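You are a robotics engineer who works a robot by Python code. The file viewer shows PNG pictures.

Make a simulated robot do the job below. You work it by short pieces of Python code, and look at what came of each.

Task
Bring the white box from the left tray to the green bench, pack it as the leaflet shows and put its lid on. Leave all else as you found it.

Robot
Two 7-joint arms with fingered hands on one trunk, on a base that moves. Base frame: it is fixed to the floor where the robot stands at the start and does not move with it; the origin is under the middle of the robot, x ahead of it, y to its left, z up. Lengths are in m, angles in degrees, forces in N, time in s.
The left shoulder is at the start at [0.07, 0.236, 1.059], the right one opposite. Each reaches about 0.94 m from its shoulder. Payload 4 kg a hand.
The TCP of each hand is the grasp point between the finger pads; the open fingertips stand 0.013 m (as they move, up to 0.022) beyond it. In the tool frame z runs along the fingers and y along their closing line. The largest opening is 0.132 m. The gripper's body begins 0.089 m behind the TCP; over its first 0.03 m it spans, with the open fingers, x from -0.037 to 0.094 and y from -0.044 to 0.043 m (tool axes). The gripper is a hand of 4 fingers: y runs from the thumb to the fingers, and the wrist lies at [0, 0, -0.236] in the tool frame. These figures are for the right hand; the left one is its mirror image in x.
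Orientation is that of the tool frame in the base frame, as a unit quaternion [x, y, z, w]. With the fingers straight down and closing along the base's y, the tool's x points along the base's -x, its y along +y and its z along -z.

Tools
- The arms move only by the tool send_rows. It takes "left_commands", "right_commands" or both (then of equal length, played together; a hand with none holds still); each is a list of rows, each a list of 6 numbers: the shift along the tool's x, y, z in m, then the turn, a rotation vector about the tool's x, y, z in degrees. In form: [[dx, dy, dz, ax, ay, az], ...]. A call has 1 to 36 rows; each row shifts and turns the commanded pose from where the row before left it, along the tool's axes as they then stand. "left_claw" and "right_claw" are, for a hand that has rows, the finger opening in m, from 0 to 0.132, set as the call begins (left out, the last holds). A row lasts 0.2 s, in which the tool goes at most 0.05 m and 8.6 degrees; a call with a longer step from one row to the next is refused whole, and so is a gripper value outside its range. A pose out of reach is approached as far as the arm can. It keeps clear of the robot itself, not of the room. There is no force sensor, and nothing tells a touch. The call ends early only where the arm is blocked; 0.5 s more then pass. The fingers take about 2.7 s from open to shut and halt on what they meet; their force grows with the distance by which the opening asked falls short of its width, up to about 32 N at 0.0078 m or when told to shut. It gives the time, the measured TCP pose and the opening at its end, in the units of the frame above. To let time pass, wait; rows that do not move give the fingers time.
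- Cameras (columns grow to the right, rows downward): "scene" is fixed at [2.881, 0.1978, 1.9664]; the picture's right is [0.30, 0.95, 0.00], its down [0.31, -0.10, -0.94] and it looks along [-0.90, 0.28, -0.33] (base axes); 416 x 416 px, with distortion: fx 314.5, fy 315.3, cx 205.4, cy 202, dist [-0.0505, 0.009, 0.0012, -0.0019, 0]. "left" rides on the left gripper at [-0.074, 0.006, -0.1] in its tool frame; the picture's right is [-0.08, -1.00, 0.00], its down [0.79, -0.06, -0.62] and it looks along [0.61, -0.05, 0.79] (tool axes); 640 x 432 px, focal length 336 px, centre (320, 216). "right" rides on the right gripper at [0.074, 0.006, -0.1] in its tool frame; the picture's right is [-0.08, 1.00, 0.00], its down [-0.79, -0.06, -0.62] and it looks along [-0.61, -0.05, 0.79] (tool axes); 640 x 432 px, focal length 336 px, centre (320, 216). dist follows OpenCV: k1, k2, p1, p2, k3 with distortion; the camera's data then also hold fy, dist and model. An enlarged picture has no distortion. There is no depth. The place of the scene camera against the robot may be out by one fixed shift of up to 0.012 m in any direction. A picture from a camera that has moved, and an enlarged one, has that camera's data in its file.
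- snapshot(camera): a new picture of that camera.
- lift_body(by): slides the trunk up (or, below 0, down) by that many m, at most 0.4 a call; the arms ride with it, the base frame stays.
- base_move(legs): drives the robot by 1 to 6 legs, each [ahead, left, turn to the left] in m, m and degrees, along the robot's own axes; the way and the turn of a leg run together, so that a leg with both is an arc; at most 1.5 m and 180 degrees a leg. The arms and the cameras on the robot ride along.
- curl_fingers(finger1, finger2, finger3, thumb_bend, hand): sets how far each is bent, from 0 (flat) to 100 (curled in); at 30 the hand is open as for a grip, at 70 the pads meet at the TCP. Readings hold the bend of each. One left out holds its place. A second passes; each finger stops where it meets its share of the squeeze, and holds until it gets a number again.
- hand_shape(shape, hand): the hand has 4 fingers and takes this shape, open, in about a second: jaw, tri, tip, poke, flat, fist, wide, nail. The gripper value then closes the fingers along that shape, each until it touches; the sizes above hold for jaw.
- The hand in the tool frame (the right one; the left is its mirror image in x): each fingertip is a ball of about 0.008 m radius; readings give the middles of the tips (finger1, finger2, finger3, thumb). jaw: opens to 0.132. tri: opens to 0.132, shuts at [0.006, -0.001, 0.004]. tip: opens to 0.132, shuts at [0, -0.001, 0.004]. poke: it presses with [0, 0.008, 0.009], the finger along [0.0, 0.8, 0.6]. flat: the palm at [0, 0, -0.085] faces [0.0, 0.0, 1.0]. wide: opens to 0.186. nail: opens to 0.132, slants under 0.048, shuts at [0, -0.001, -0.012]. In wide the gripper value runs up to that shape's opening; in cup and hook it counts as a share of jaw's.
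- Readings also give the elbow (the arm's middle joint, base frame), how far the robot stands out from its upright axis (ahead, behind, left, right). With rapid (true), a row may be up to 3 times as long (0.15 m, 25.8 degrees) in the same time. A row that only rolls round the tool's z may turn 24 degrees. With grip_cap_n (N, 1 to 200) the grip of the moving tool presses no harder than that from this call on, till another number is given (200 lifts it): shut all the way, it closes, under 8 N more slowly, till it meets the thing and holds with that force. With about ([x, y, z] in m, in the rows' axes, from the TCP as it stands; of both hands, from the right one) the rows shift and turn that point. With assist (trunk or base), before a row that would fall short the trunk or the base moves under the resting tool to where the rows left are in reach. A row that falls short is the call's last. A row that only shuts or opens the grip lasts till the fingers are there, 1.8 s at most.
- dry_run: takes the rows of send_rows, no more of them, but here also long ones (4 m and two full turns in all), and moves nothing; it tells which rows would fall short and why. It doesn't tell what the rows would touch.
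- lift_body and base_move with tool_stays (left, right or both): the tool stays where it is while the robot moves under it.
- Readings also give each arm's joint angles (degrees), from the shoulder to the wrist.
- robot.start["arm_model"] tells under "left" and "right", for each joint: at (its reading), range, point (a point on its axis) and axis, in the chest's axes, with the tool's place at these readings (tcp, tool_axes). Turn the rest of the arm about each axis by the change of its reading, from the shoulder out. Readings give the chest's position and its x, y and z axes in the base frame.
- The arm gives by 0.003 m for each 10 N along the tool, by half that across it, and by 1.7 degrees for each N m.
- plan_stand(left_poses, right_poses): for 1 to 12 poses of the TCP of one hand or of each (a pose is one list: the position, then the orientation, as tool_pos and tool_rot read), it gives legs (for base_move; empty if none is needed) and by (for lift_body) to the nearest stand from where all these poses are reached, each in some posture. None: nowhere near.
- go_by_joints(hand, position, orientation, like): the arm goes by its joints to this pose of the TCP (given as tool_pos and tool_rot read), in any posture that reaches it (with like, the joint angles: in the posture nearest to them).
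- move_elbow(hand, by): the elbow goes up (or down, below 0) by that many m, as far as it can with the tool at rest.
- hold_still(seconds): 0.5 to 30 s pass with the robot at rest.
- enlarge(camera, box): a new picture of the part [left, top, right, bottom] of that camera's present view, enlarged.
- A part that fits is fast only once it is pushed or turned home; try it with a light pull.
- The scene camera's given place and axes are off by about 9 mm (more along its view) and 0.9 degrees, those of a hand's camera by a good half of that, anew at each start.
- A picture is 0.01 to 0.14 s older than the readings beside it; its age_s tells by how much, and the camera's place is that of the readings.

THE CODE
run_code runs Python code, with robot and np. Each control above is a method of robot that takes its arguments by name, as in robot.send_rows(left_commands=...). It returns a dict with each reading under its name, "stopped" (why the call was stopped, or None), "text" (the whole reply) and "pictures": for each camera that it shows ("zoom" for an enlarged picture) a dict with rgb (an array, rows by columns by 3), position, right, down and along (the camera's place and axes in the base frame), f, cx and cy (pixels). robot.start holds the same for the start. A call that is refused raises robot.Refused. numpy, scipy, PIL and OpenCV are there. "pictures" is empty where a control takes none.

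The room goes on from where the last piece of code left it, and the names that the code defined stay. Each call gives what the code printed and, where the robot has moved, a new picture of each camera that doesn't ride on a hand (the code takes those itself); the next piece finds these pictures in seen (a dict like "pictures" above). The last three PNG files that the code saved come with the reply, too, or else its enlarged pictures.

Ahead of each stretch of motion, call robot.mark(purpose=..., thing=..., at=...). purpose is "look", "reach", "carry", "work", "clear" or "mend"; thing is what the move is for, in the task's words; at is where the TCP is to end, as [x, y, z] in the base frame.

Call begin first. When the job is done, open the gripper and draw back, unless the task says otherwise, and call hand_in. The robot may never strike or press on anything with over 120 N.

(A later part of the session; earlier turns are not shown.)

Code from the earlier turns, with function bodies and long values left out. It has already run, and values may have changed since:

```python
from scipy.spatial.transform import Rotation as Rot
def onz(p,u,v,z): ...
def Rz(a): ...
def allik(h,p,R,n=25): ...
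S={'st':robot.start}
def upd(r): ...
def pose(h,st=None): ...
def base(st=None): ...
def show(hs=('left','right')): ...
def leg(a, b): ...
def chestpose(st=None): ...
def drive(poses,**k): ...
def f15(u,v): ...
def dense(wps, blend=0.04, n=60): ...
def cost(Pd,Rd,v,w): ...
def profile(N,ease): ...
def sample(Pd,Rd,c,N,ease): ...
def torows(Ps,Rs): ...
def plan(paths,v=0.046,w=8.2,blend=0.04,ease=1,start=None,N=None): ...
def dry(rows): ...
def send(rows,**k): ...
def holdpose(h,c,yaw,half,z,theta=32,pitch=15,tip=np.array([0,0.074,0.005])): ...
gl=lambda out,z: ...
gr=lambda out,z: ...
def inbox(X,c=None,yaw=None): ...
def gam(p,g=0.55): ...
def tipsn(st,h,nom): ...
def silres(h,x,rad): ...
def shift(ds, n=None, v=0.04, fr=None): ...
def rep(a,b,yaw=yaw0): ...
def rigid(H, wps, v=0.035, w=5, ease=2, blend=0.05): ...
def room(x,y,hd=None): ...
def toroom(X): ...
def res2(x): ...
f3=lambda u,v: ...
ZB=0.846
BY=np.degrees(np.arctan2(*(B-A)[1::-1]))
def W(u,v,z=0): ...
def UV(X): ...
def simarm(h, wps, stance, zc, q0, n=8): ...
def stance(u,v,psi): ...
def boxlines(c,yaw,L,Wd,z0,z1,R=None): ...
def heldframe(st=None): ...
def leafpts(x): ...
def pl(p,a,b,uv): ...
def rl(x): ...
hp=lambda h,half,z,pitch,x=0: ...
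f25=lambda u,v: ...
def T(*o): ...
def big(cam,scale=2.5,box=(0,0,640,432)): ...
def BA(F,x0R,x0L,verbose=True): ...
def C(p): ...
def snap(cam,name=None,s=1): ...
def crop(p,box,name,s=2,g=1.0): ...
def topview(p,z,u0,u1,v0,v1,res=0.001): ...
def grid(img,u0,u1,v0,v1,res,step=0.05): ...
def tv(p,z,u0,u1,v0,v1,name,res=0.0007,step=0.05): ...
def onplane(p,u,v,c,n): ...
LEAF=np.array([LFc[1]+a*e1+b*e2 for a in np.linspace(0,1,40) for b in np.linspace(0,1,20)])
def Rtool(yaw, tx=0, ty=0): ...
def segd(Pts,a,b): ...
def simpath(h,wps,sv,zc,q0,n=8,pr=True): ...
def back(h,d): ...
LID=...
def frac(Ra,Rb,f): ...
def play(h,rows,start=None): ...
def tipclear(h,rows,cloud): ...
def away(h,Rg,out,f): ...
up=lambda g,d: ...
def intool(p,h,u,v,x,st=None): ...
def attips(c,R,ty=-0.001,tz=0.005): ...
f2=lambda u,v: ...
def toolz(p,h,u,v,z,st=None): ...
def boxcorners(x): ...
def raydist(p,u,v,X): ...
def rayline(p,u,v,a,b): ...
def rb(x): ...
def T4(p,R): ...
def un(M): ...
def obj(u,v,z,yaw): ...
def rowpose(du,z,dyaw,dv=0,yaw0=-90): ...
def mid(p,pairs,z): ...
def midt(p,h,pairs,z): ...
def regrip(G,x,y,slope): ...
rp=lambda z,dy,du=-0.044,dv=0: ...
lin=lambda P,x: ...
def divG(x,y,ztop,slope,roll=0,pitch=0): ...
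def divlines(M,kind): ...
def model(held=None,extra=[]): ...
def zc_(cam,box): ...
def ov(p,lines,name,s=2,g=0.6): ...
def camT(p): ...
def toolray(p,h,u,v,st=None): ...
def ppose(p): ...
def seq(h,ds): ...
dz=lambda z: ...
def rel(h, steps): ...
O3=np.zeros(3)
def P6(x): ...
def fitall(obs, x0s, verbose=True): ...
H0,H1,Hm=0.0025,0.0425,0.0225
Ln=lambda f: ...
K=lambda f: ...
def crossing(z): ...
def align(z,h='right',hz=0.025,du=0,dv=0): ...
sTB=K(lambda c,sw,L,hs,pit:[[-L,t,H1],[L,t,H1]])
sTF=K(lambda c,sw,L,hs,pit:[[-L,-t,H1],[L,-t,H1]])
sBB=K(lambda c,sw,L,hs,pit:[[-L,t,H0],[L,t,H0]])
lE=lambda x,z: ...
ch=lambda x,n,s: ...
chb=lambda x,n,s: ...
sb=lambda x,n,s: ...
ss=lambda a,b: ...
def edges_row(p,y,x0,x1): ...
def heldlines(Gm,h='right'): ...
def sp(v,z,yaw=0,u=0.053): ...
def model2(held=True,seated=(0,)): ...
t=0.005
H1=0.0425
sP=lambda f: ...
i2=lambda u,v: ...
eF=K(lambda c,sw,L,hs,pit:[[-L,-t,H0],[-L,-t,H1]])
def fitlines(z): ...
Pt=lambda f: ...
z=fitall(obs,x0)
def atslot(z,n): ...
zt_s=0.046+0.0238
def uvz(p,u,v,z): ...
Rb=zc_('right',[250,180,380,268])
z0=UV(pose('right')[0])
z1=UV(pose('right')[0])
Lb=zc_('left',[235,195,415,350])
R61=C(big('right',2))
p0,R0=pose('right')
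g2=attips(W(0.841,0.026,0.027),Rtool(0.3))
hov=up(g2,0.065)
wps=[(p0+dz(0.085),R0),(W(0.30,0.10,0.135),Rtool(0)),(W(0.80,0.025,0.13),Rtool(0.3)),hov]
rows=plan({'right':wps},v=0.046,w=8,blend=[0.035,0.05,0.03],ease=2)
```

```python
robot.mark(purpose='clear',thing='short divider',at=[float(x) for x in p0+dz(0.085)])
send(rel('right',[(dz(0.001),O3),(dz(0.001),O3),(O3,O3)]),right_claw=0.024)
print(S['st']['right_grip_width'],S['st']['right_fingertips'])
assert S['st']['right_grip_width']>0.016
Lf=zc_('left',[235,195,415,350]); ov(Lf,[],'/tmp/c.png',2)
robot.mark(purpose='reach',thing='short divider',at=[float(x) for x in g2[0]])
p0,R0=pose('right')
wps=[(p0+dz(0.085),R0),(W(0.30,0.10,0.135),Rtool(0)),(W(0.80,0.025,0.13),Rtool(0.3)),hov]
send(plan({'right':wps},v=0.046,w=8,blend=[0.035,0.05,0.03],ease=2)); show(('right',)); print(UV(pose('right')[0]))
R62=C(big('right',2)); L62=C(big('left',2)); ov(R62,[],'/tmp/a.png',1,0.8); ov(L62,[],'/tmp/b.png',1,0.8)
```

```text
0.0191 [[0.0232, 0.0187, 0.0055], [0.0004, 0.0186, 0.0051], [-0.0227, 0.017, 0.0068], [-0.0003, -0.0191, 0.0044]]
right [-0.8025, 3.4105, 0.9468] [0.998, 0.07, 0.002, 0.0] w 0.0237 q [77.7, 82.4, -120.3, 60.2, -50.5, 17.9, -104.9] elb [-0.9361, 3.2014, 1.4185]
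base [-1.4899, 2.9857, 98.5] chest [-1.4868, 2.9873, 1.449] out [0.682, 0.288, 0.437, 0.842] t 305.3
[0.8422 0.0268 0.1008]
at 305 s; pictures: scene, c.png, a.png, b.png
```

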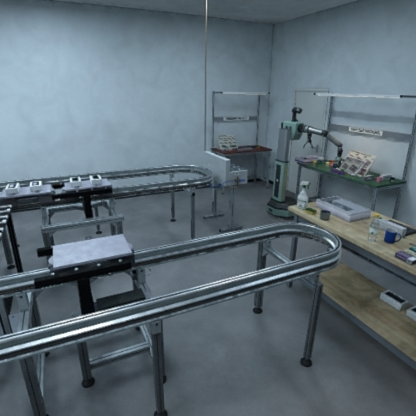

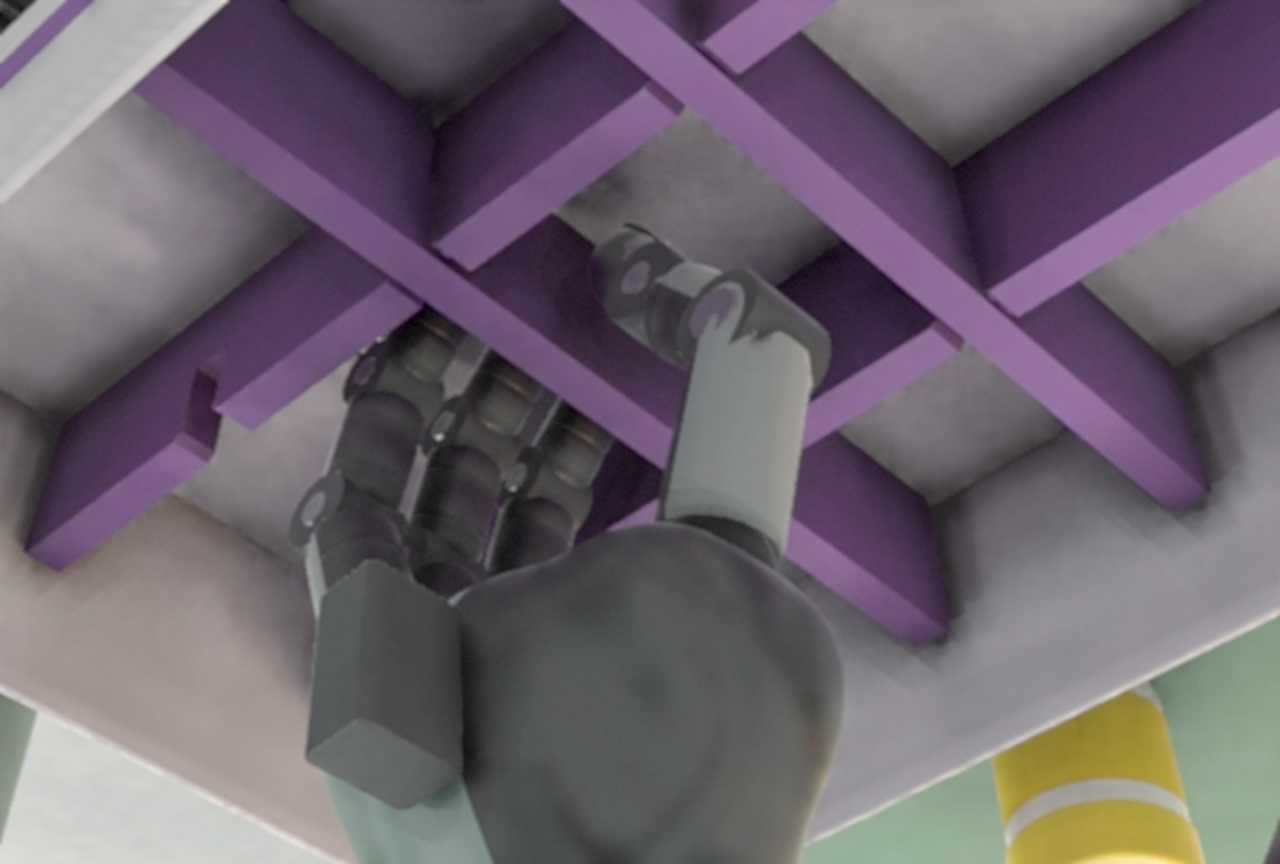

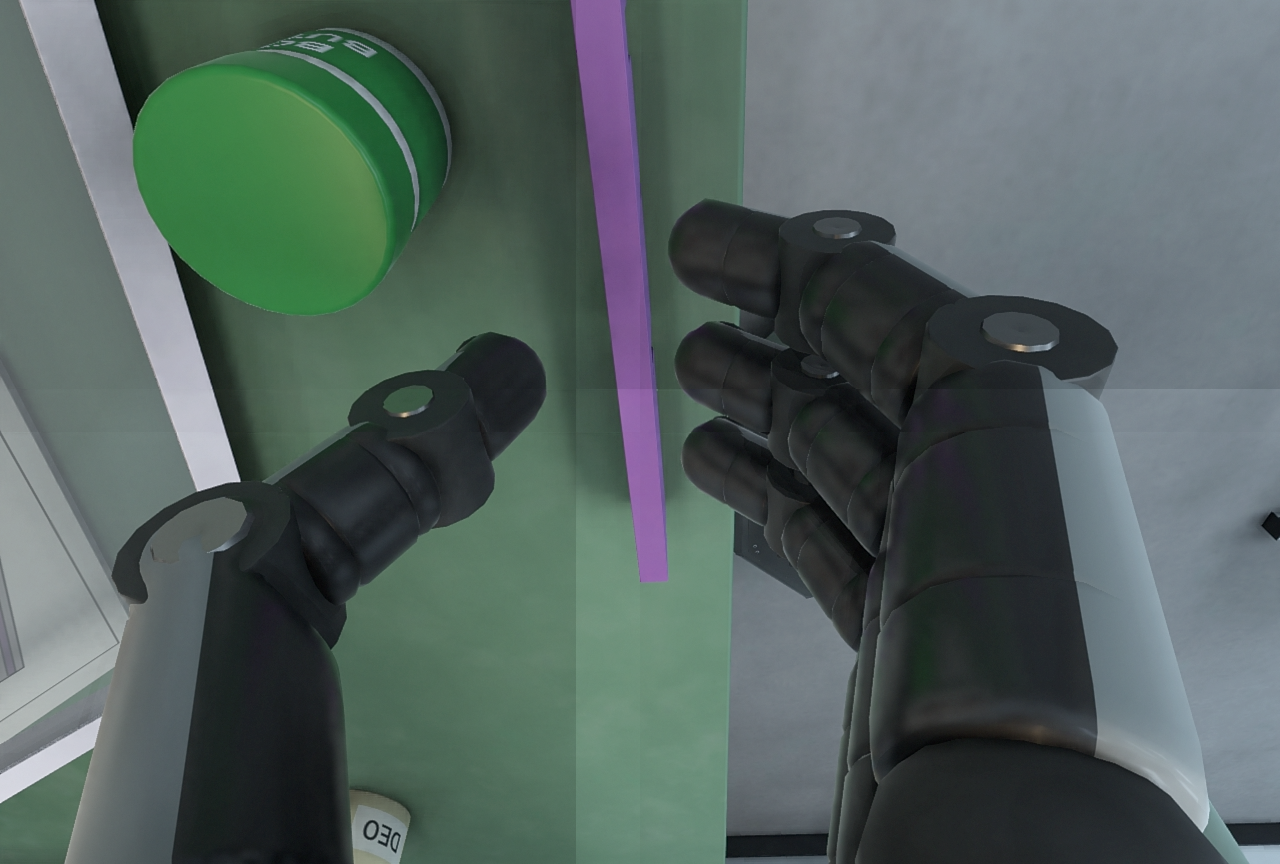

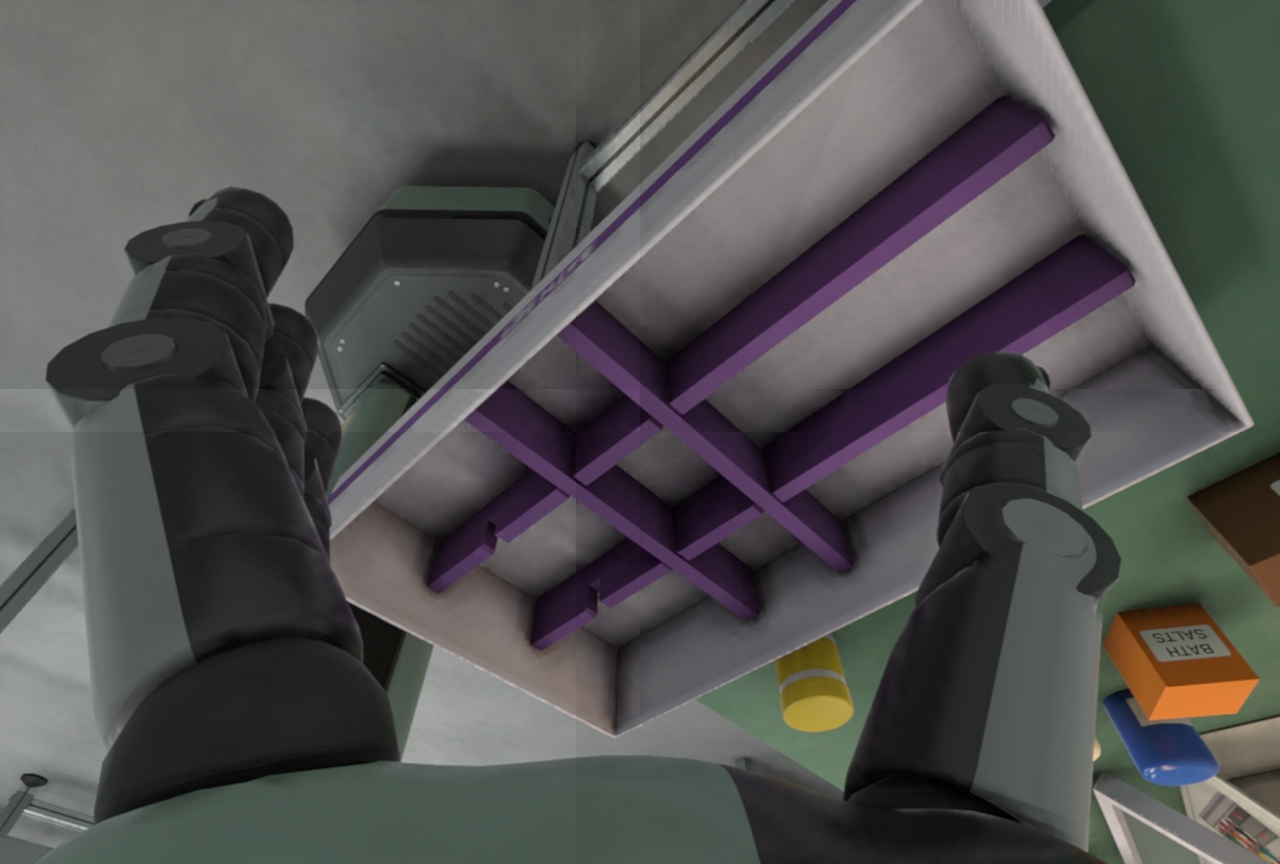

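```python
R62['cam']='right'
for y in (5,200,450,575):
    r=edges_row(R62,y,550,700); pur=(r[:,0]-r[:,1]); idx=np.where(pur>15)[0]; print(y,550+idx.min(),550+idx.max(), [int(x) for x in r[idx.max()-12:idx.max()+2,0]])
zt=0.0435
print(mid(R62,[((571,5),(621,5)),((594,200),(635,200)),((640,582),(668,581))],zt))
def circ(p,pts,z):
    P=np.array([UV(onz(p,u,v,ZB+z))[:2] for u,v in pts]); A=np.c_[2*P,np.ones(len(P))]; s=np.linalg.lstsq(A,(P**2).sum(1),rcond=None)[0]; r=np.sqrt(s[2]+s[0]**2+s[1]**2)
    return s[:2].round(4),round(r,4),(np.linalg.norm(P-s[:2],axis=1)-r).round(4)
top=[(133,150),(150,93),(170,245),(230,297),(300,315),(360,302),(385,265),(200,66)]
for z_ in (0.058,0.062,0.066): print(z_,circ(R62,top,z_))
print(circ(R62,[(330,28),(380,38),(420,68),(445,110),(452,150),(445,185)],0.005))
# thumb joints (caps at x=+0.011), finger1 joints (x=0.034)
def onx(p,h,u,v,x):
    o,d=toolray(p,h,u,v); return (o+d*(x-o[0])/d[0]).round(4)
print('thumb',onx(R62,'right',408,400,0.011),onx(R62,'right',197,530,0.013),onx(R62,'right',113,575,0.012),onx(R62,'right',349,412,0.010))
print('f1',onx(R62,'right',836,227,0.033),onx(R62,'right',1020,330,0.035),onx(R62,'right',1117,347,0.034),onx(R62,'right',895,235,0.032))
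print(S['st']['right_fingertips'])
```

```text
5 571 623 [117, 118, 117, 118, 117, 117, 118, 119, 117, 110, 88, 86, 84, 82]
200 595 639 [101, 102, 103, 103, 104, 104, 104, 103, 101, 100, 86, 84, 82, 67]
450 624 659 [125, 126, 126, 127, 127, 126, 126, 126, 125, 121, 105, 95, 92, 87]
575 640 667 [129, 129, 129, 129, 131, 131, 130, 130, 132, 131, 130, 123, 111, 107]
[[0.898  0.0266]
 [0.8584 0.0267]
 [0.7198 0.0257]]
0.058 (array([0.8676, 0.1017]), np.float64(0.0271), array([-0.0003,  0.0002, -0.0002,  0.0004, -0.0002,  0.0004, -0.0004,  0.0002]))
0.062 (array([0.8688, 0.0994]), np.float64(0.0263), array([-0.0003,  0.0002, -0.0002,  0.0004, -0.0002,  0.0004, -0.0004,  0.0002]))
0.066 (array([0.87 , 0.097]), np.float64(0.0256), array([-0.0003,  0.0002, -0.0002,  0.0004, -0.0002,  0.0004, -0.0004,  0.0002]))
(array([0.8695, 0.0982]), np.float64(0.0253), array([-0.0001,  0.    ,  0.0001, -0.0001, -0.0002,  0.0001]))
thumb [ 0.011  -0.0317 -0.0154] [ 0.013  -0.0497 -0.0447] [ 0.012  -0.0573 -0.0505] [ 0.01   -0.0414 -0.0163]
f1 [ 0.033   0.0344 -0.012 ] [ 0.035  0.044 -0.046] [ 0.034   0.052  -0.0486] [ 0.032   0.042  -0.0138]
[[0.0235, 0.0209, 0.0046], [0.0003, 0.0203, 0.0052], [-0.0232, 0.0202, 0.0061], [0.0004, -0.0221, 0.0037]]
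at 305 s; pictures: none, as the robot has not moved
```

```python
g2=attips(W(0.841,0.0248,0.028),Rtool(0.3))
rows=plan({'right':[g2]},v=0.022,ease=1); send(rows); print(UV(pose('right')[0]),UV(g2[0]))
send({'right_commands':[[0]*6]},right_claw=0.0,grip_cap_n=25)
show(('right',)); print(S['st']['right_fingertips'],UV(pose('right')[0]))
R63=C(big('right',2)); R63['cam']='right'; ov(R63,[],'/tmp/a.png',1,0.8)
```

```text
[0.8392 0.0238 0.0326] [0.841  0.0238 0.033 ]
right [-0.8045, 3.4066, 0.879] [0.997, 0.076, 0.0, 0.001] w 0.0055 q [63.3, 74.1, -121.4, 51.7, -36.3, 24.8, -97.6] elb [-0.9559, 3.2348, 1.3797]
base [-1.4899, 2.9857, 98.5] chest [-1.4868, 2.9872, 1.4489] out [0.682, 0.288, 0.437, 0.841] t 308.1
[[0.0232, 0.0101, 0.0048], [-0.0006, 0.0095, 0.0054], [-0.0226, 0.0094, 0.0048], [0.0002, -0.0132, 0.0029]] [0.8397 0.0232 0.033 ]
at 308 s; pictures: scene, a.png
```

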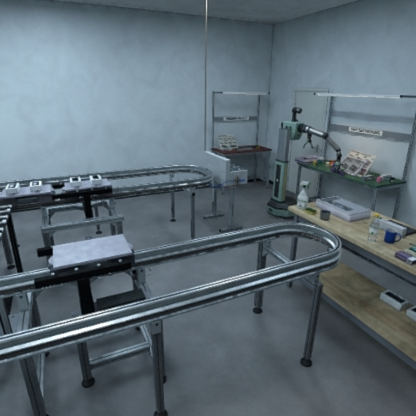

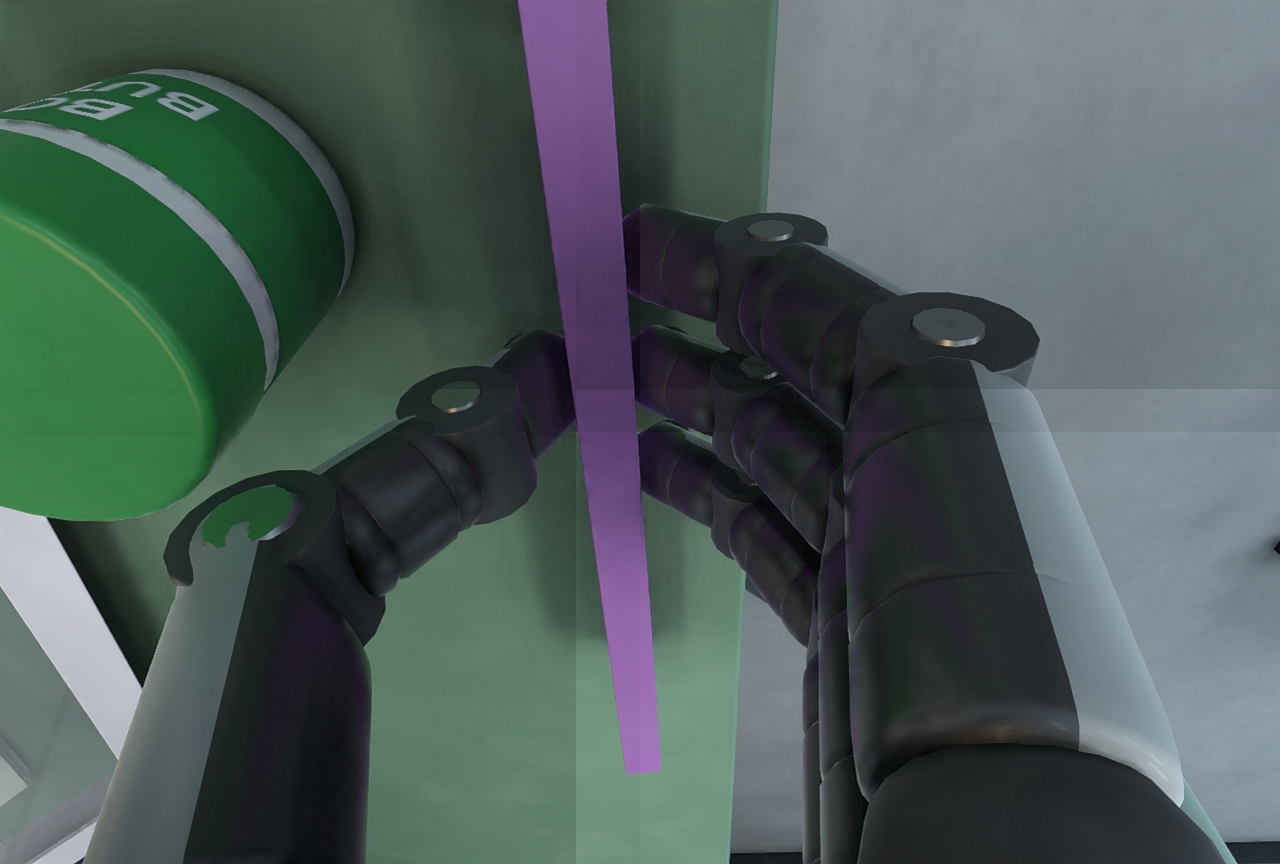

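```python
zt=-0.0122
pairs=[((518,5),(607,5)),((545,200),(622,200)),((626,774),(661,771.5))]
m,wd=midt(R63,'right',pairs,zt); print(m,wd)
sl,ic=np.polyfit(m[:,0],m[:,1],1); print(sl,ic,m[-1,0]+0.123)
G=divG(m[-1,0]+0.1255,ic,zt,sl,4.3,0); print(G)
v1=0.0715
p0,R0=pose('right')
wps=[(p0+dz(0.075),R0),sp(0.03,0.115,-3,0.72),sp(v1,0.115,-15,0.09),sp(v1,0.090,-15,0.055)]
robot.mark(purpose='carry',thing='short divider',at=[float(x) for x in sp(v1,0.006,0,0.055)[0]])
rows=plan({'right':wps},v=0.044,w=6,blend=[0.03,0.05,0.03],ease=2); dry(rows)
send(rows); show(('right',)); print(S['st']['right_fingertips'])
M=T4(*pose('right'))@np.linalg.inv(G)
x0=np.r_[UV(M[:3,3]),Rot.from_matrix(Rz(-BY)@M[:3,:3]).as_euler('xyz',degrees=True)]; print(x0)
La=zc_('left',[175,215,355,370]); La['cam']='left'; R64=C(big('right',2)); R64['cam']='right'
zz_=z.copy(); zz_[:6]=x0
ov(La,[],'/tmp/a.png',2); ov(La,fitlines(zz_),'/tmp/b.png',2); ov(R64,[],'/tmp/c.png',1)
```

```text
[[ 0.0618  0.0004]
 [ 0.0394 -0.0001]
 [-0.1209 -0.0038]] [np.float64(0.0102), np.float64(0.0104), np.float64(0.0099)]
0.022997042926778934 -0.0010133327929486462 0.0021454497593242777
[[ 0.9997  0.023   0.     -0.0046]
 [ 0.0229 -0.9969 -0.075  -0.002 ]
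 [-0.0017  0.075  -0.9972  0.0304]
 [ 0.      0.      0.      1.    ]]
22 rows: every row is in reach
right fingertips at the last pose, as now bent (base frame): [[-1.57, 3.334, 0.961], [-1.593, 3.337, 0.961], [-1.616, 3.34, 0.961], [-1.591, 3.359, 0.961]]
right [-1.5937, 3.3447, 0.9641] [0.998, -0.053, -0.006, 0.036] w 0.0059 q [78.1, 3.4, -108.1, 96.6, -70.9, -10.3, 17.1] elb [-1.3208, 3.4197, 1.3654]
base [-1.4899, 2.9857, 98.5] chest [-1.4916, 2.9887, 1.4486] out [0.682, 0.288, 0.441, 0.303] t 313.5
[[0.0232, 0.0101, 0.0048], [-0.0006, 0.0095, 0.0054], [-0.0226, 0.0094, 0.0048], [-0.0005, -0.0114, 0.0027]]
[  0.0543   0.0712   0.0877   0.1337   0.3719 -15.3094]
at 314 s; pictures: scene, a.png, b.png, c.png
```

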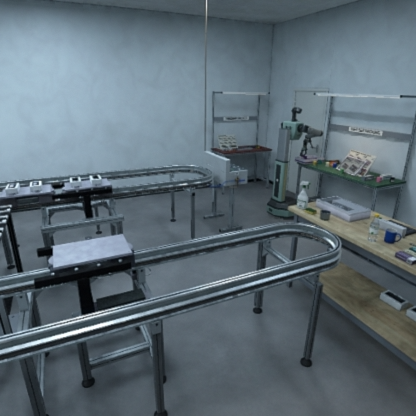

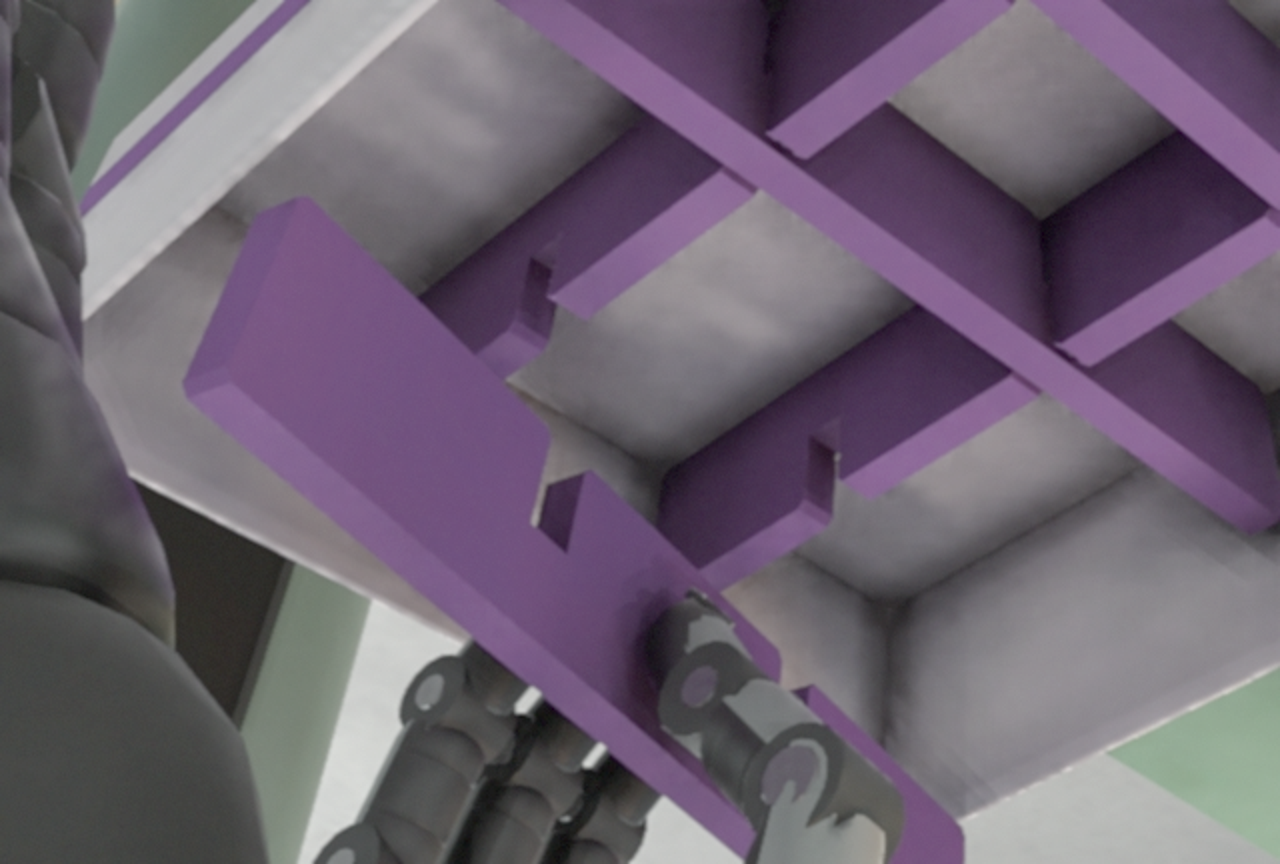

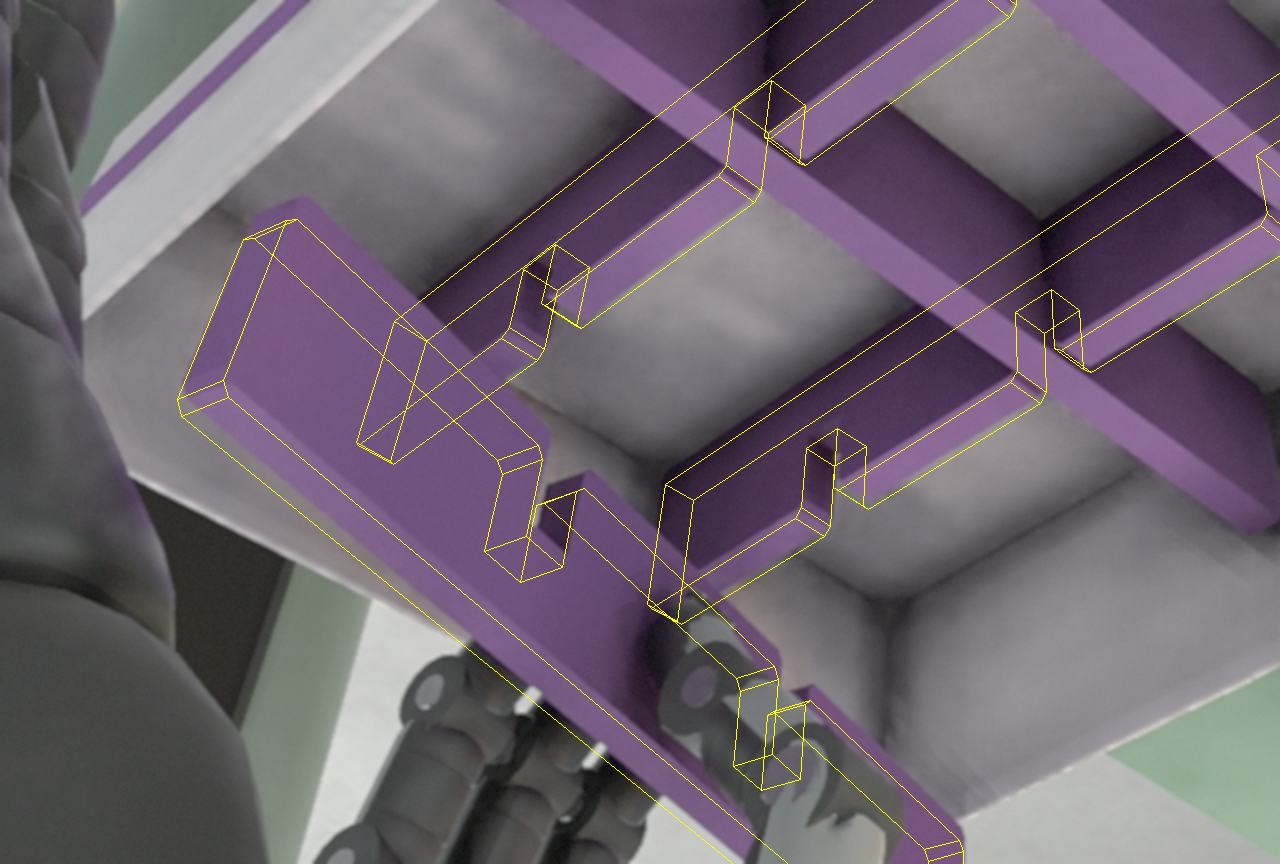

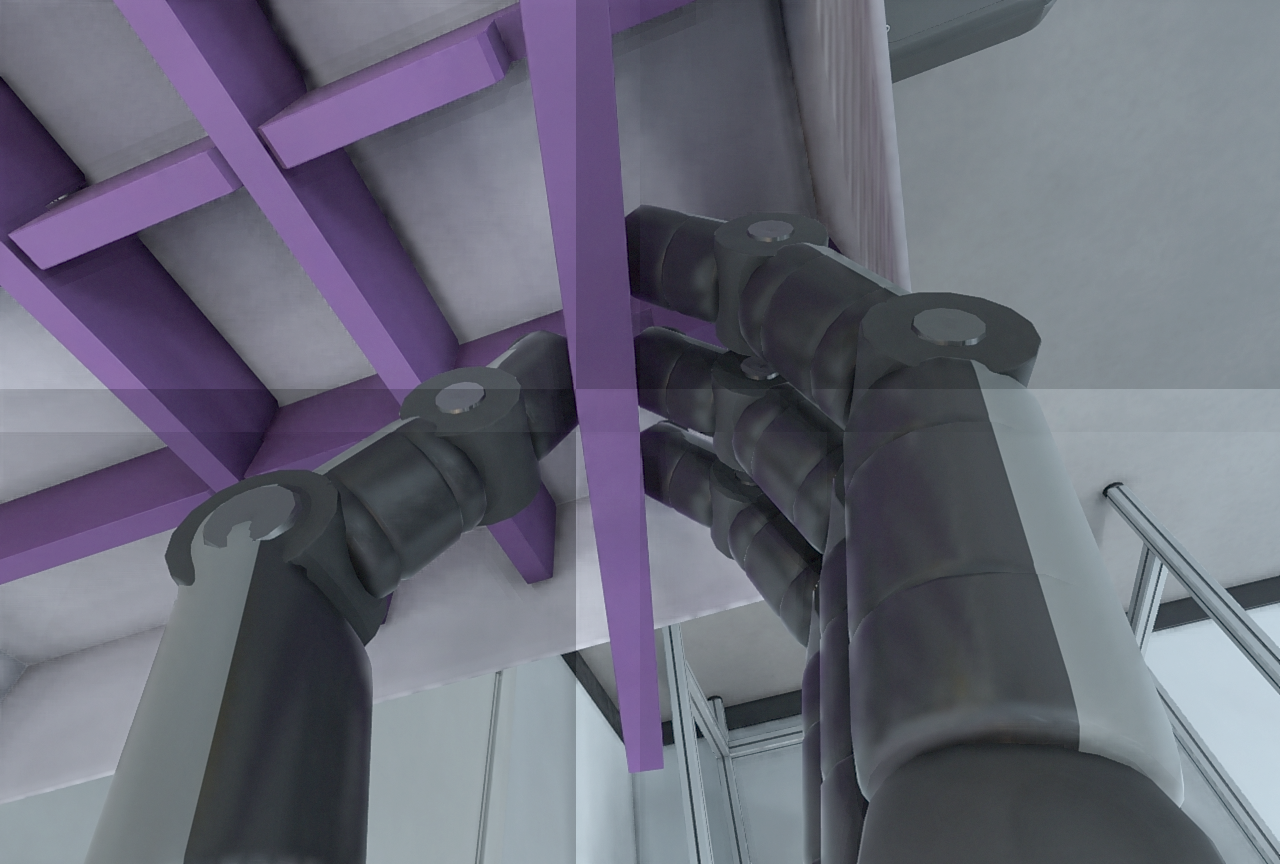

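```python
def SP(f): return K(f)
eTB=K(lambda c,sw,L,hs,pit:[-L+c,t,H1]); eTF=K(lambda c,sw,L,hs,pit:[-L+c,-t,H1]); eBB=K(lambda c,sw,L,hs,pit:[-L+c,t,H0])
cb=lambda a,b:K(lambda c,sw,L,hs,pit:[a*hs+b*(sw+c),t,H0])
obs=[(La,(531,523),'s','p',ss(-1,-1)),(La,(568,554),'s','p',ss(-1,1)),(La,(590,470),'s','p',cb(-1,1)),(La,(548,430),'s','p',cb(-1,-1)),(La,(777,648),'s','p',cb(1,-1)),(La,(814,686),'s','p',cb(1,1)),
(La,(233,384),'s','p',eTB),(La,(188,399),'s','p',eTF),(La,(307,196),'s','p',eBB),(La,(740,860),'s','l',sTF),(La,(470,642),'s','l',sTF),(La,(962,825),'s','p',K(lambda c,sw,L,hs,pit:[L-c,t,H0])),(La,(184,384),'s','l',eF),(La,(255,217),'s','l',eF),
(La,(530,256),'o','p',sb(-t,2,-1)),(La,(543,351),'o','p',ch(t,2,-1)),(La,(587,320),'o','p',ch(t,2,1)),(La,(509,333),'o','p',ch(-t,2,-1)),(La,(752,196),'o','p',ch(t,1,-1)),(La,(719,173),'o','p',ch(-t,1,-1)),(La,(804,160),'o','p',ch(t,1,1)),(La,(773,136),'o','p',ch(-t,1,1)),
(La,(808,436),'i','p',sb(-t,2,-1)),(La,(838,418),'i','p',sb(-t,2,1)),(La,(828,525),'i','p',ch(t,2,-1)),(La,(800,508),'i','p',ch(-t,2,-1)),(La,(873,499),'i','p',ch(t,2,1)),(La,(845,481),'i','p',ch(-t,2,1)),(La,(1036,396),'i','p',ch(t,1,-1)),(La,(1009,376),'i','p',ch(-t,1,-1)),(La,(1089,367),'i','p',ch(t,1,1))]
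for uv,part,kind,fn in [((521,5),'s','l',sTB),((610,5),'s','l',sTF),((630,772),'s','p',eTB),((664,769),'s','p',eTF),
 ((260,127),'i','p',ch(t,1,-1)),((287,168),'i','p',ch(-t,1,-1)),((477,36),'i','p',ch(t,2,1)),((496,83),'i','p',ch(-t,2,1)),((9,236),'i','p',ch(t,0,-1)),((44,269),'i','p',ch(-t,0,-1)),((206,152),'i','p',ch(t,1,1)),((233,192),'i','p',ch(-t,1,1)),((690,3),'i','l',lE(-t,H1)),
 ((5,582),'o','l',lE(-t,H1)),((170,526),'o','l',lE(-t,H1)),((5,504),'o','l',lE(t,H0)),((560,311),'o','l',lE(t,H0))]:
    obs.append((R64,i2(*uv),part,kind,fn))
S['li']=np.array([0.099,0.2152]);S['lo']=np.array([0.0115,0.215])
z=fitall(obs,x0)
ov(La,fitlines(z),'/tmp/a.png',2)
Gn=np.linalg.inv(P6(z[:6]))@T4(*pose('right')); print(Gn); y=atslot(z,2); print(y[6:12])
```

```text
short [0.0522 0.0751 0.0864] [  2.2284   0.395  -15.4983] inner [0.0974 0.2147 0.2778] outer [ 0.0113  0.2142 -0.361 ]
cam [-0.1465  0.401   0.8337] [-0.0014 -0.0002  0.0046] dims [0.002  0.0055 0.1238 0.0433 0.0701]
[ 0.5 -0.7 -1.5 -0.9  1.   2.2 -1.   0.2  1.2  2.5 -0.6 -1.1  0.  -1.2 -0.7  0.2  0.8  4.8 -2.9 -4.8 -0.5  0.7  1.4 -0.4 -0.3  4.3 -0.   1.4 -0.7  0.8 -1.4
 -2.2  3.   0.7  0.7 -1.4  1.5  0.1 -2.4 -2.   0.9  2.5  1.4  0.6 -0.1  1.5 -2.   0.2 -1.9  0.7 -3.8 -0.1  3.  -0.6  0.3 -1.5 -0.2 -2.1  0.5  0.1 -0.8  1.8
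  1.  -0.3 -0.4  0.8 -0.1  1.3 -1.8  0.3 -0.5  0.3  2.9 -3.7  2.5 -1.1 -1.3 -0.1  0.3 -0.2  0.1 -0.9 -3.4  2.3  0.8 -0.6  1.6  3.3 -0.9 -0.1  3.   0.6 -0.7
  0.  -0.4 -1.2 -1.7 -5.2 -0.2  0.4 -0.1  0.4  0.  -0.  -0.3 -0.1 -0.  -0.2]
[[ 0.9997  0.0262  0.0006 -0.0016]
 [ 0.0262 -0.9934 -0.1114 -0.0041]
 [-0.0023  0.1114 -0.9938  0.0319]
 [ 0.      0.      0.      1.    ]]
[ 0.0981  0.0745  0.2778  0.0104  0.0741 -0.361 ]
at 314 s; pictures: a.png
```

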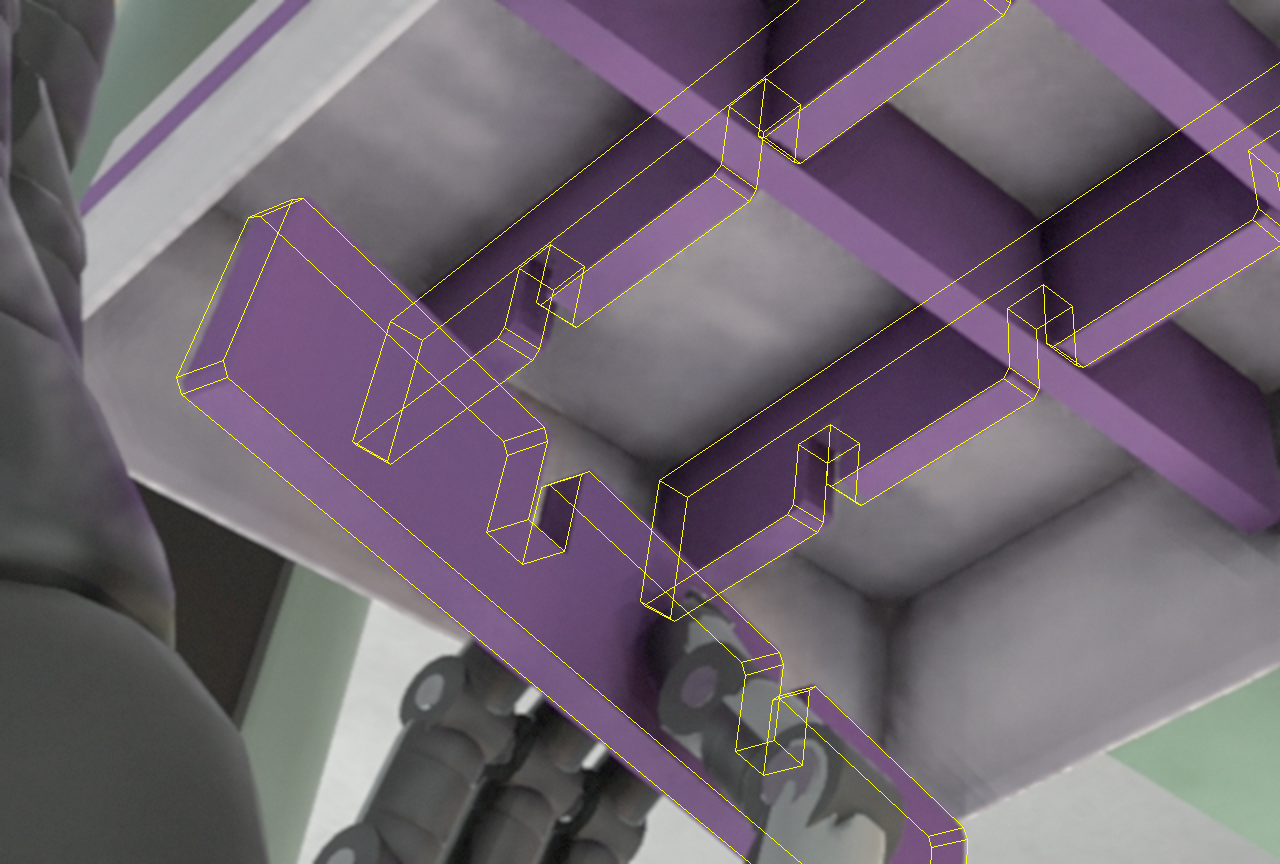

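```python
zf=z[:6].copy(); zf[3]=1.3; zf[1]-=0.0003
G=np.linalg.inv(P6(zf))@T4(*pose('right'))
uc=0.0535; v1=0.0735
wps=[sp(v1,0.073,-13,uc),sp(v1,0.053,0,uc)]
rows=plan({'right':wps},v=0.012,w=5,blend=0.006,ease=1)
send(rows); show(('right',))
M=T4(*pose('right'))@np.linalg.inv(G)
x0=np.r_[UV(M[:3,3]),Rot.from_matrix(Rz(-BY)@M[:3,:3]).as_euler('xyz',degrees=True)]; print(x0)
La=zc_('left',[185,215,365,370]); La['cam']='left'; R65=C(big('right',2)); R65['cam']='right'
zz_=z.copy(); zz_[:6]=x0
ov(La,[],'/tmp/a.png',2); ov(La,fitlines(zz_),'/tmp/b.png',2); ov(R65,[],'/tmp/c.png',1)
```

```text
right [-1.5904, 3.3455, 0.9297] [0.995, 0.08, 0.007, 0.051] w 0.0058 q [76.5, 0.6, -112.7, 90.3, -67.6, -8.1, -1.0] elb [-1.3394, 3.4114, 1.3601]
base [-1.4899, 2.9857, 98.5] chest [-1.4916, 2.9887, 1.4486] out [0.682, 0.288, 0.441, 0.302] t 314.9
[ 0.0548  0.0748  0.0519 -0.4169 -0.4487 -0.188 ]
at 315 s; pictures: scene, a.png, b.png, c.png
```

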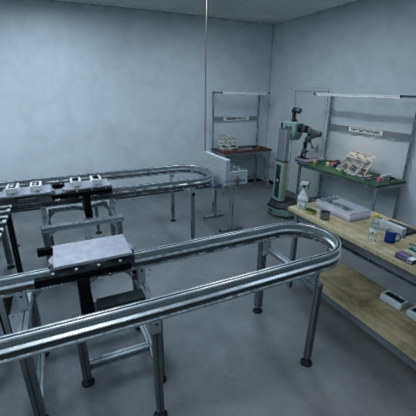

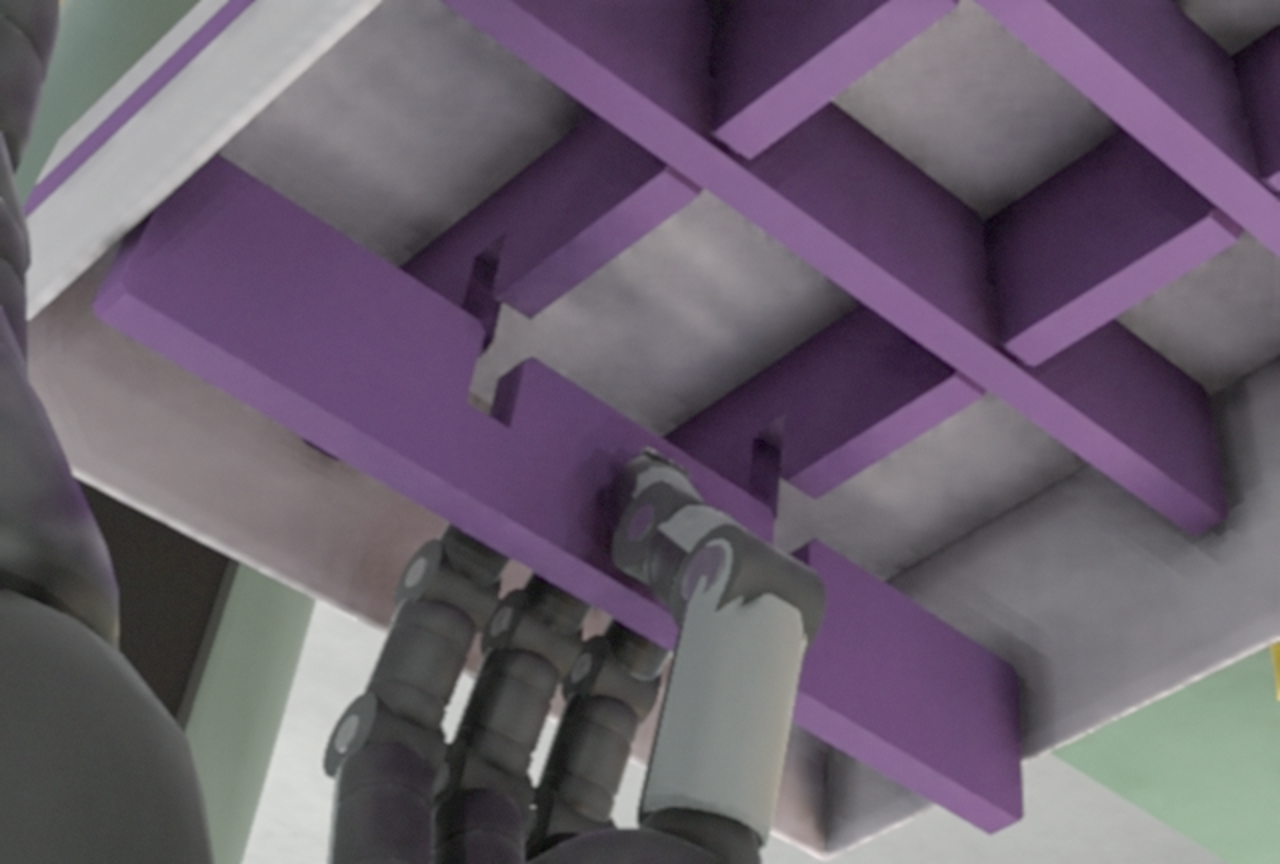

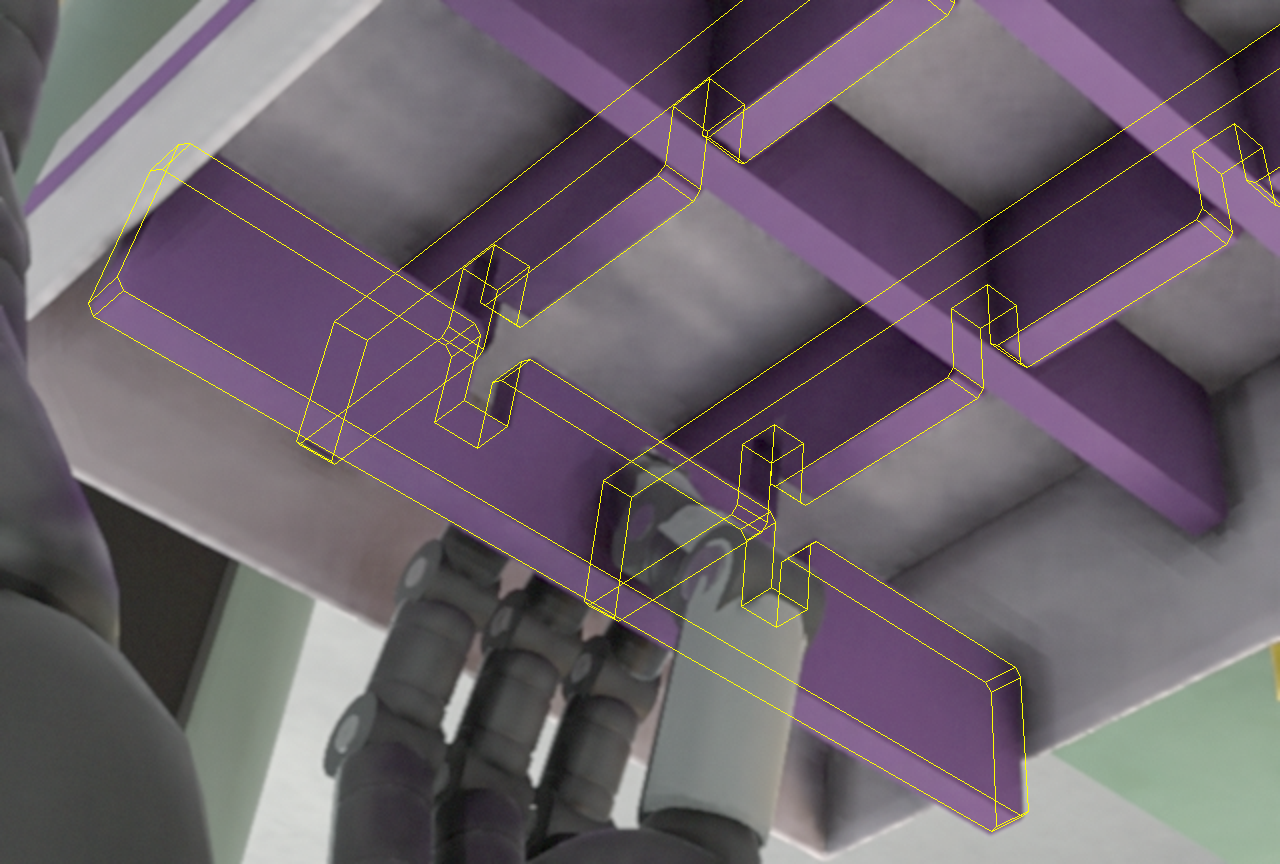

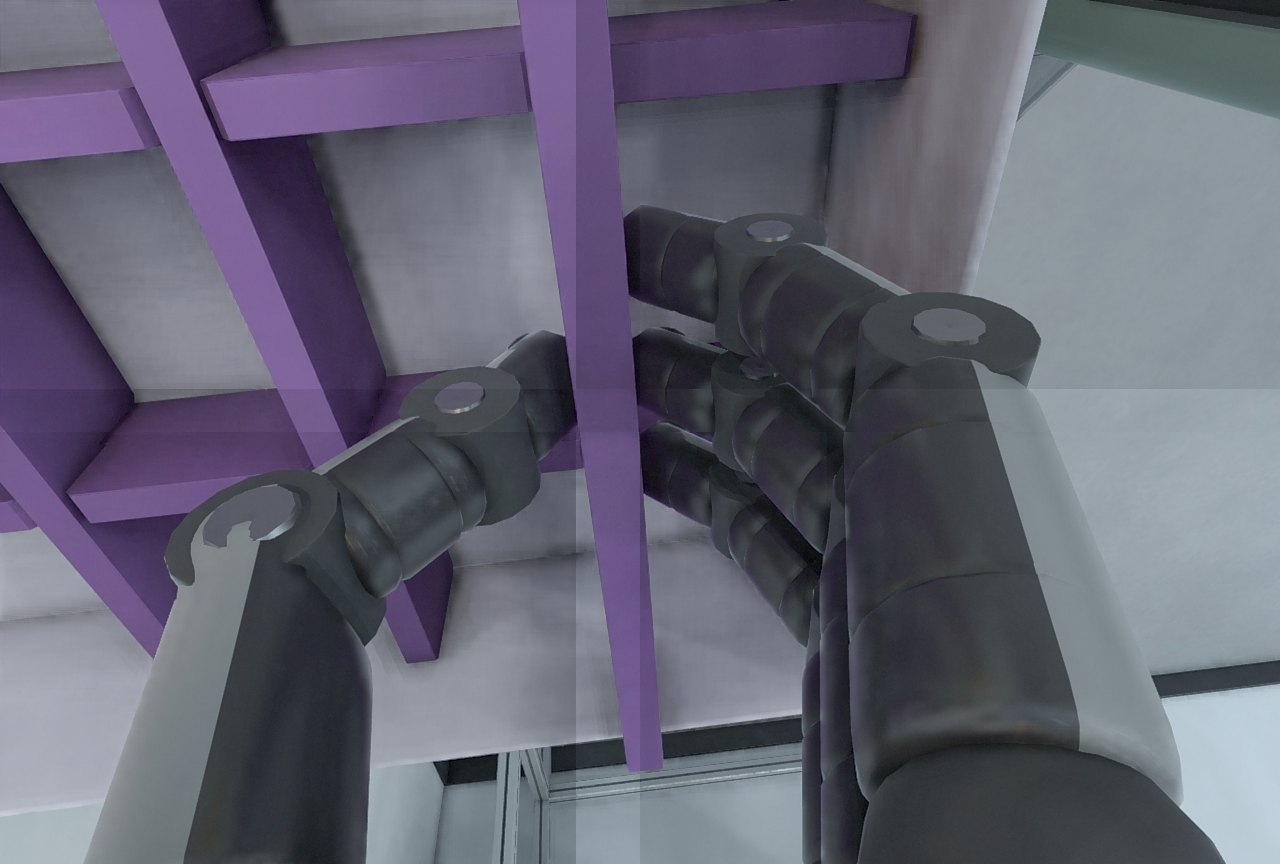

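```python
obs=[(La,(468,402),'s','p',ss(-1,-1)),(La,(510,428),'s','p',ss(-1,1)),(La,(535,357),'s','p',cb(-1,1)),(La,(818,540),'s','p',cb(1,1)),
(La,(132,294),'s','p',eTB),(La,(98,319),'s','p',eTF),(La,(222,156),'s','l',sBB),(La,(670,652),'s','l',sTF),(La,(991,835),'s','p',K(lambda c,sw,L,hs,pit:[L-c,-t,H1])),(La,(1022,819),'s','p',K(lambda c,sw,L,hs,pit:[L-c,t,H1])),(La,(1014,666),'s','p',K(lambda c,sw,L,hs,pit:[L-c,t,H0])),
(La,(476,255),'o','p',sb(-t,2,-1)),(La,(506,234),'o','p',sb(-t,2,1)),(La,(531,319),'o','p',ch(t,2,1)),(La,(697,196),'o','p',ch(t,1,-1)),(La,(664,173),'o','p',ch(-t,1,-1)),(La,(748,160),'o','p',ch(t,1,1)),(La,(718,136),'o','p',ch(-t,1,1)),
(La,(753,436),'i','p',sb(-t,2,-1)),(La,(783,418),'i','p',sb(-t,2,1)),(La,(817,498),'i','p',ch(t,2,1)),(La,(789,481),'i','p',ch(-t,2,1)),(La,(981,396),'i','p',ch(t,1,-1)),(La,(953,376),'i','p',ch(-t,1,-1)),(La,(1033,367),'i','p',ch(t,1,1)),(La,(1236,238),'i','p',ch(t,0,-1))]
for uv,part,kind,fn in [((518,5),'s','l',sTB),((607,5),'s','l',sTF),((629,772),'s','p',eTB),((663,769),'s','p',eTF),
 ((204,80),'i','p',ch(t,1,-1)),((227,141),'i','p',ch(-t,1,-1)),((119,91),'i','p',ch(t,1,1)),((144,149),'i','p',ch(-t,1,1)),((519,53),'i','p',ch(t,2,1)),((528,112),'i','p',ch(-t,2,1)),((903,78),'i','l',lE(-t,H1)),((912,16),'i','l',lE(t,H1)),
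 ((68,493),'o','p',ch(t,0,-1)),((92,523),'o','p',ch(-t,0,-1)),((582,468),'o','l',lE(-t,H1)),((136,403),'o','l',lE(t,H0)),((420,373),'o','l',lE(t,H0))]:
    obs.append((R65,i2(*uv),part,kind,fn))
z=fitall(obs,x0); y=atslot(z,2); crossing(y); print(align(y,hz=0.048))
```

```text
short [0.0559 0.0747 0.0512] [ 1.0486 -0.7776 -0.0788] inner [0.0973 0.2149 0.2611] outer [ 0.0116  0.2146 -0.5327]
cam [-0.0646  0.4726  0.7008] [-0.0025 -0.0015  0.0036] dims [0.0021 0.0055 0.1244 0.0438 0.0701]
[ 0.6  0.1 -0.1 -0.4 -0.5  2.   0.7  1.2 -1.7 -0.8  1.3 -0.5  2.2 -3.1 -1.5 -2.1 -1.3 -0.6  2.4  1.8 -1.2  4.  -0.9  2.   0.1  0.8  3.7 -0.   1.4 -2.3  3.
 -0.5 -1.6 -2.6  0.4  1.7  0.6  0.  -1.6  1.1 -3.5 -0.7  2.6 -1.3  0.8 -2.2  0.2 -2.7 -7.   4.4 -0.1  0.  -1.3  1.2  0.6 -1.1 -0.4  0.3  0.7 -0.3 -1.6 -1.
  0.1 -0.3 -0.3 -0.5 -0.2  0.4  0.5 -0.5  1.7 -0.2  0.4 -1.3 -0.4 -0.1 -2.1 -0.3  1.9  2.8 -1.6 -1.   2.4  0.5 -1.1  0.1 -0.5 -0.6 -0.6 -5.2  0.1 -0.  -0.1
  0.3 -0.1  0.  -0.3 -0.1  0.  -0.1]
inner du(legs) 1.66  dv(slot top) -0.50  dv(bottom) -0.13  height over seat 48.3
outer du(legs) 1.76  dv(slot top) -0.10  dv(bottom) 0.26  height over seat 47.1
(array([-0.0013,  0.0003,  0.0004]), array([-1.146 ,  0.6251,  0.252 ]))
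at 315 s; pictures: none, as the robot has not moved
```

```python
d0=np.array([-0.0013,0.0002,0])
rows=rel('right',[(d0+dz(-0.003),[-0.5,0.45,0.25])]+[(dz(-0.004),[0,0,0])]*5)
z0=UV(pose('right')[0]); send(rows); print(z0,UV(pose('right')[0]),S['st']['right_grip_width'])
La=zc_('left',[215,240,335,325]); Ra=zc_('right',[230,0,360,88]); Rb=zc_('right',[250,200,380,288])
ov(La,[],'/tmp/a.png',2); ov(Ra,[],'/tmp/b.png',2); ov(Rb,[],'/tmp/c.png',2)
```

```text
[0.0528 0.0707 0.0837] [0.0527 0.0721 0.0597] 0.0058
at 317 s; pictures: scene, a.png, b.png, c.png
```

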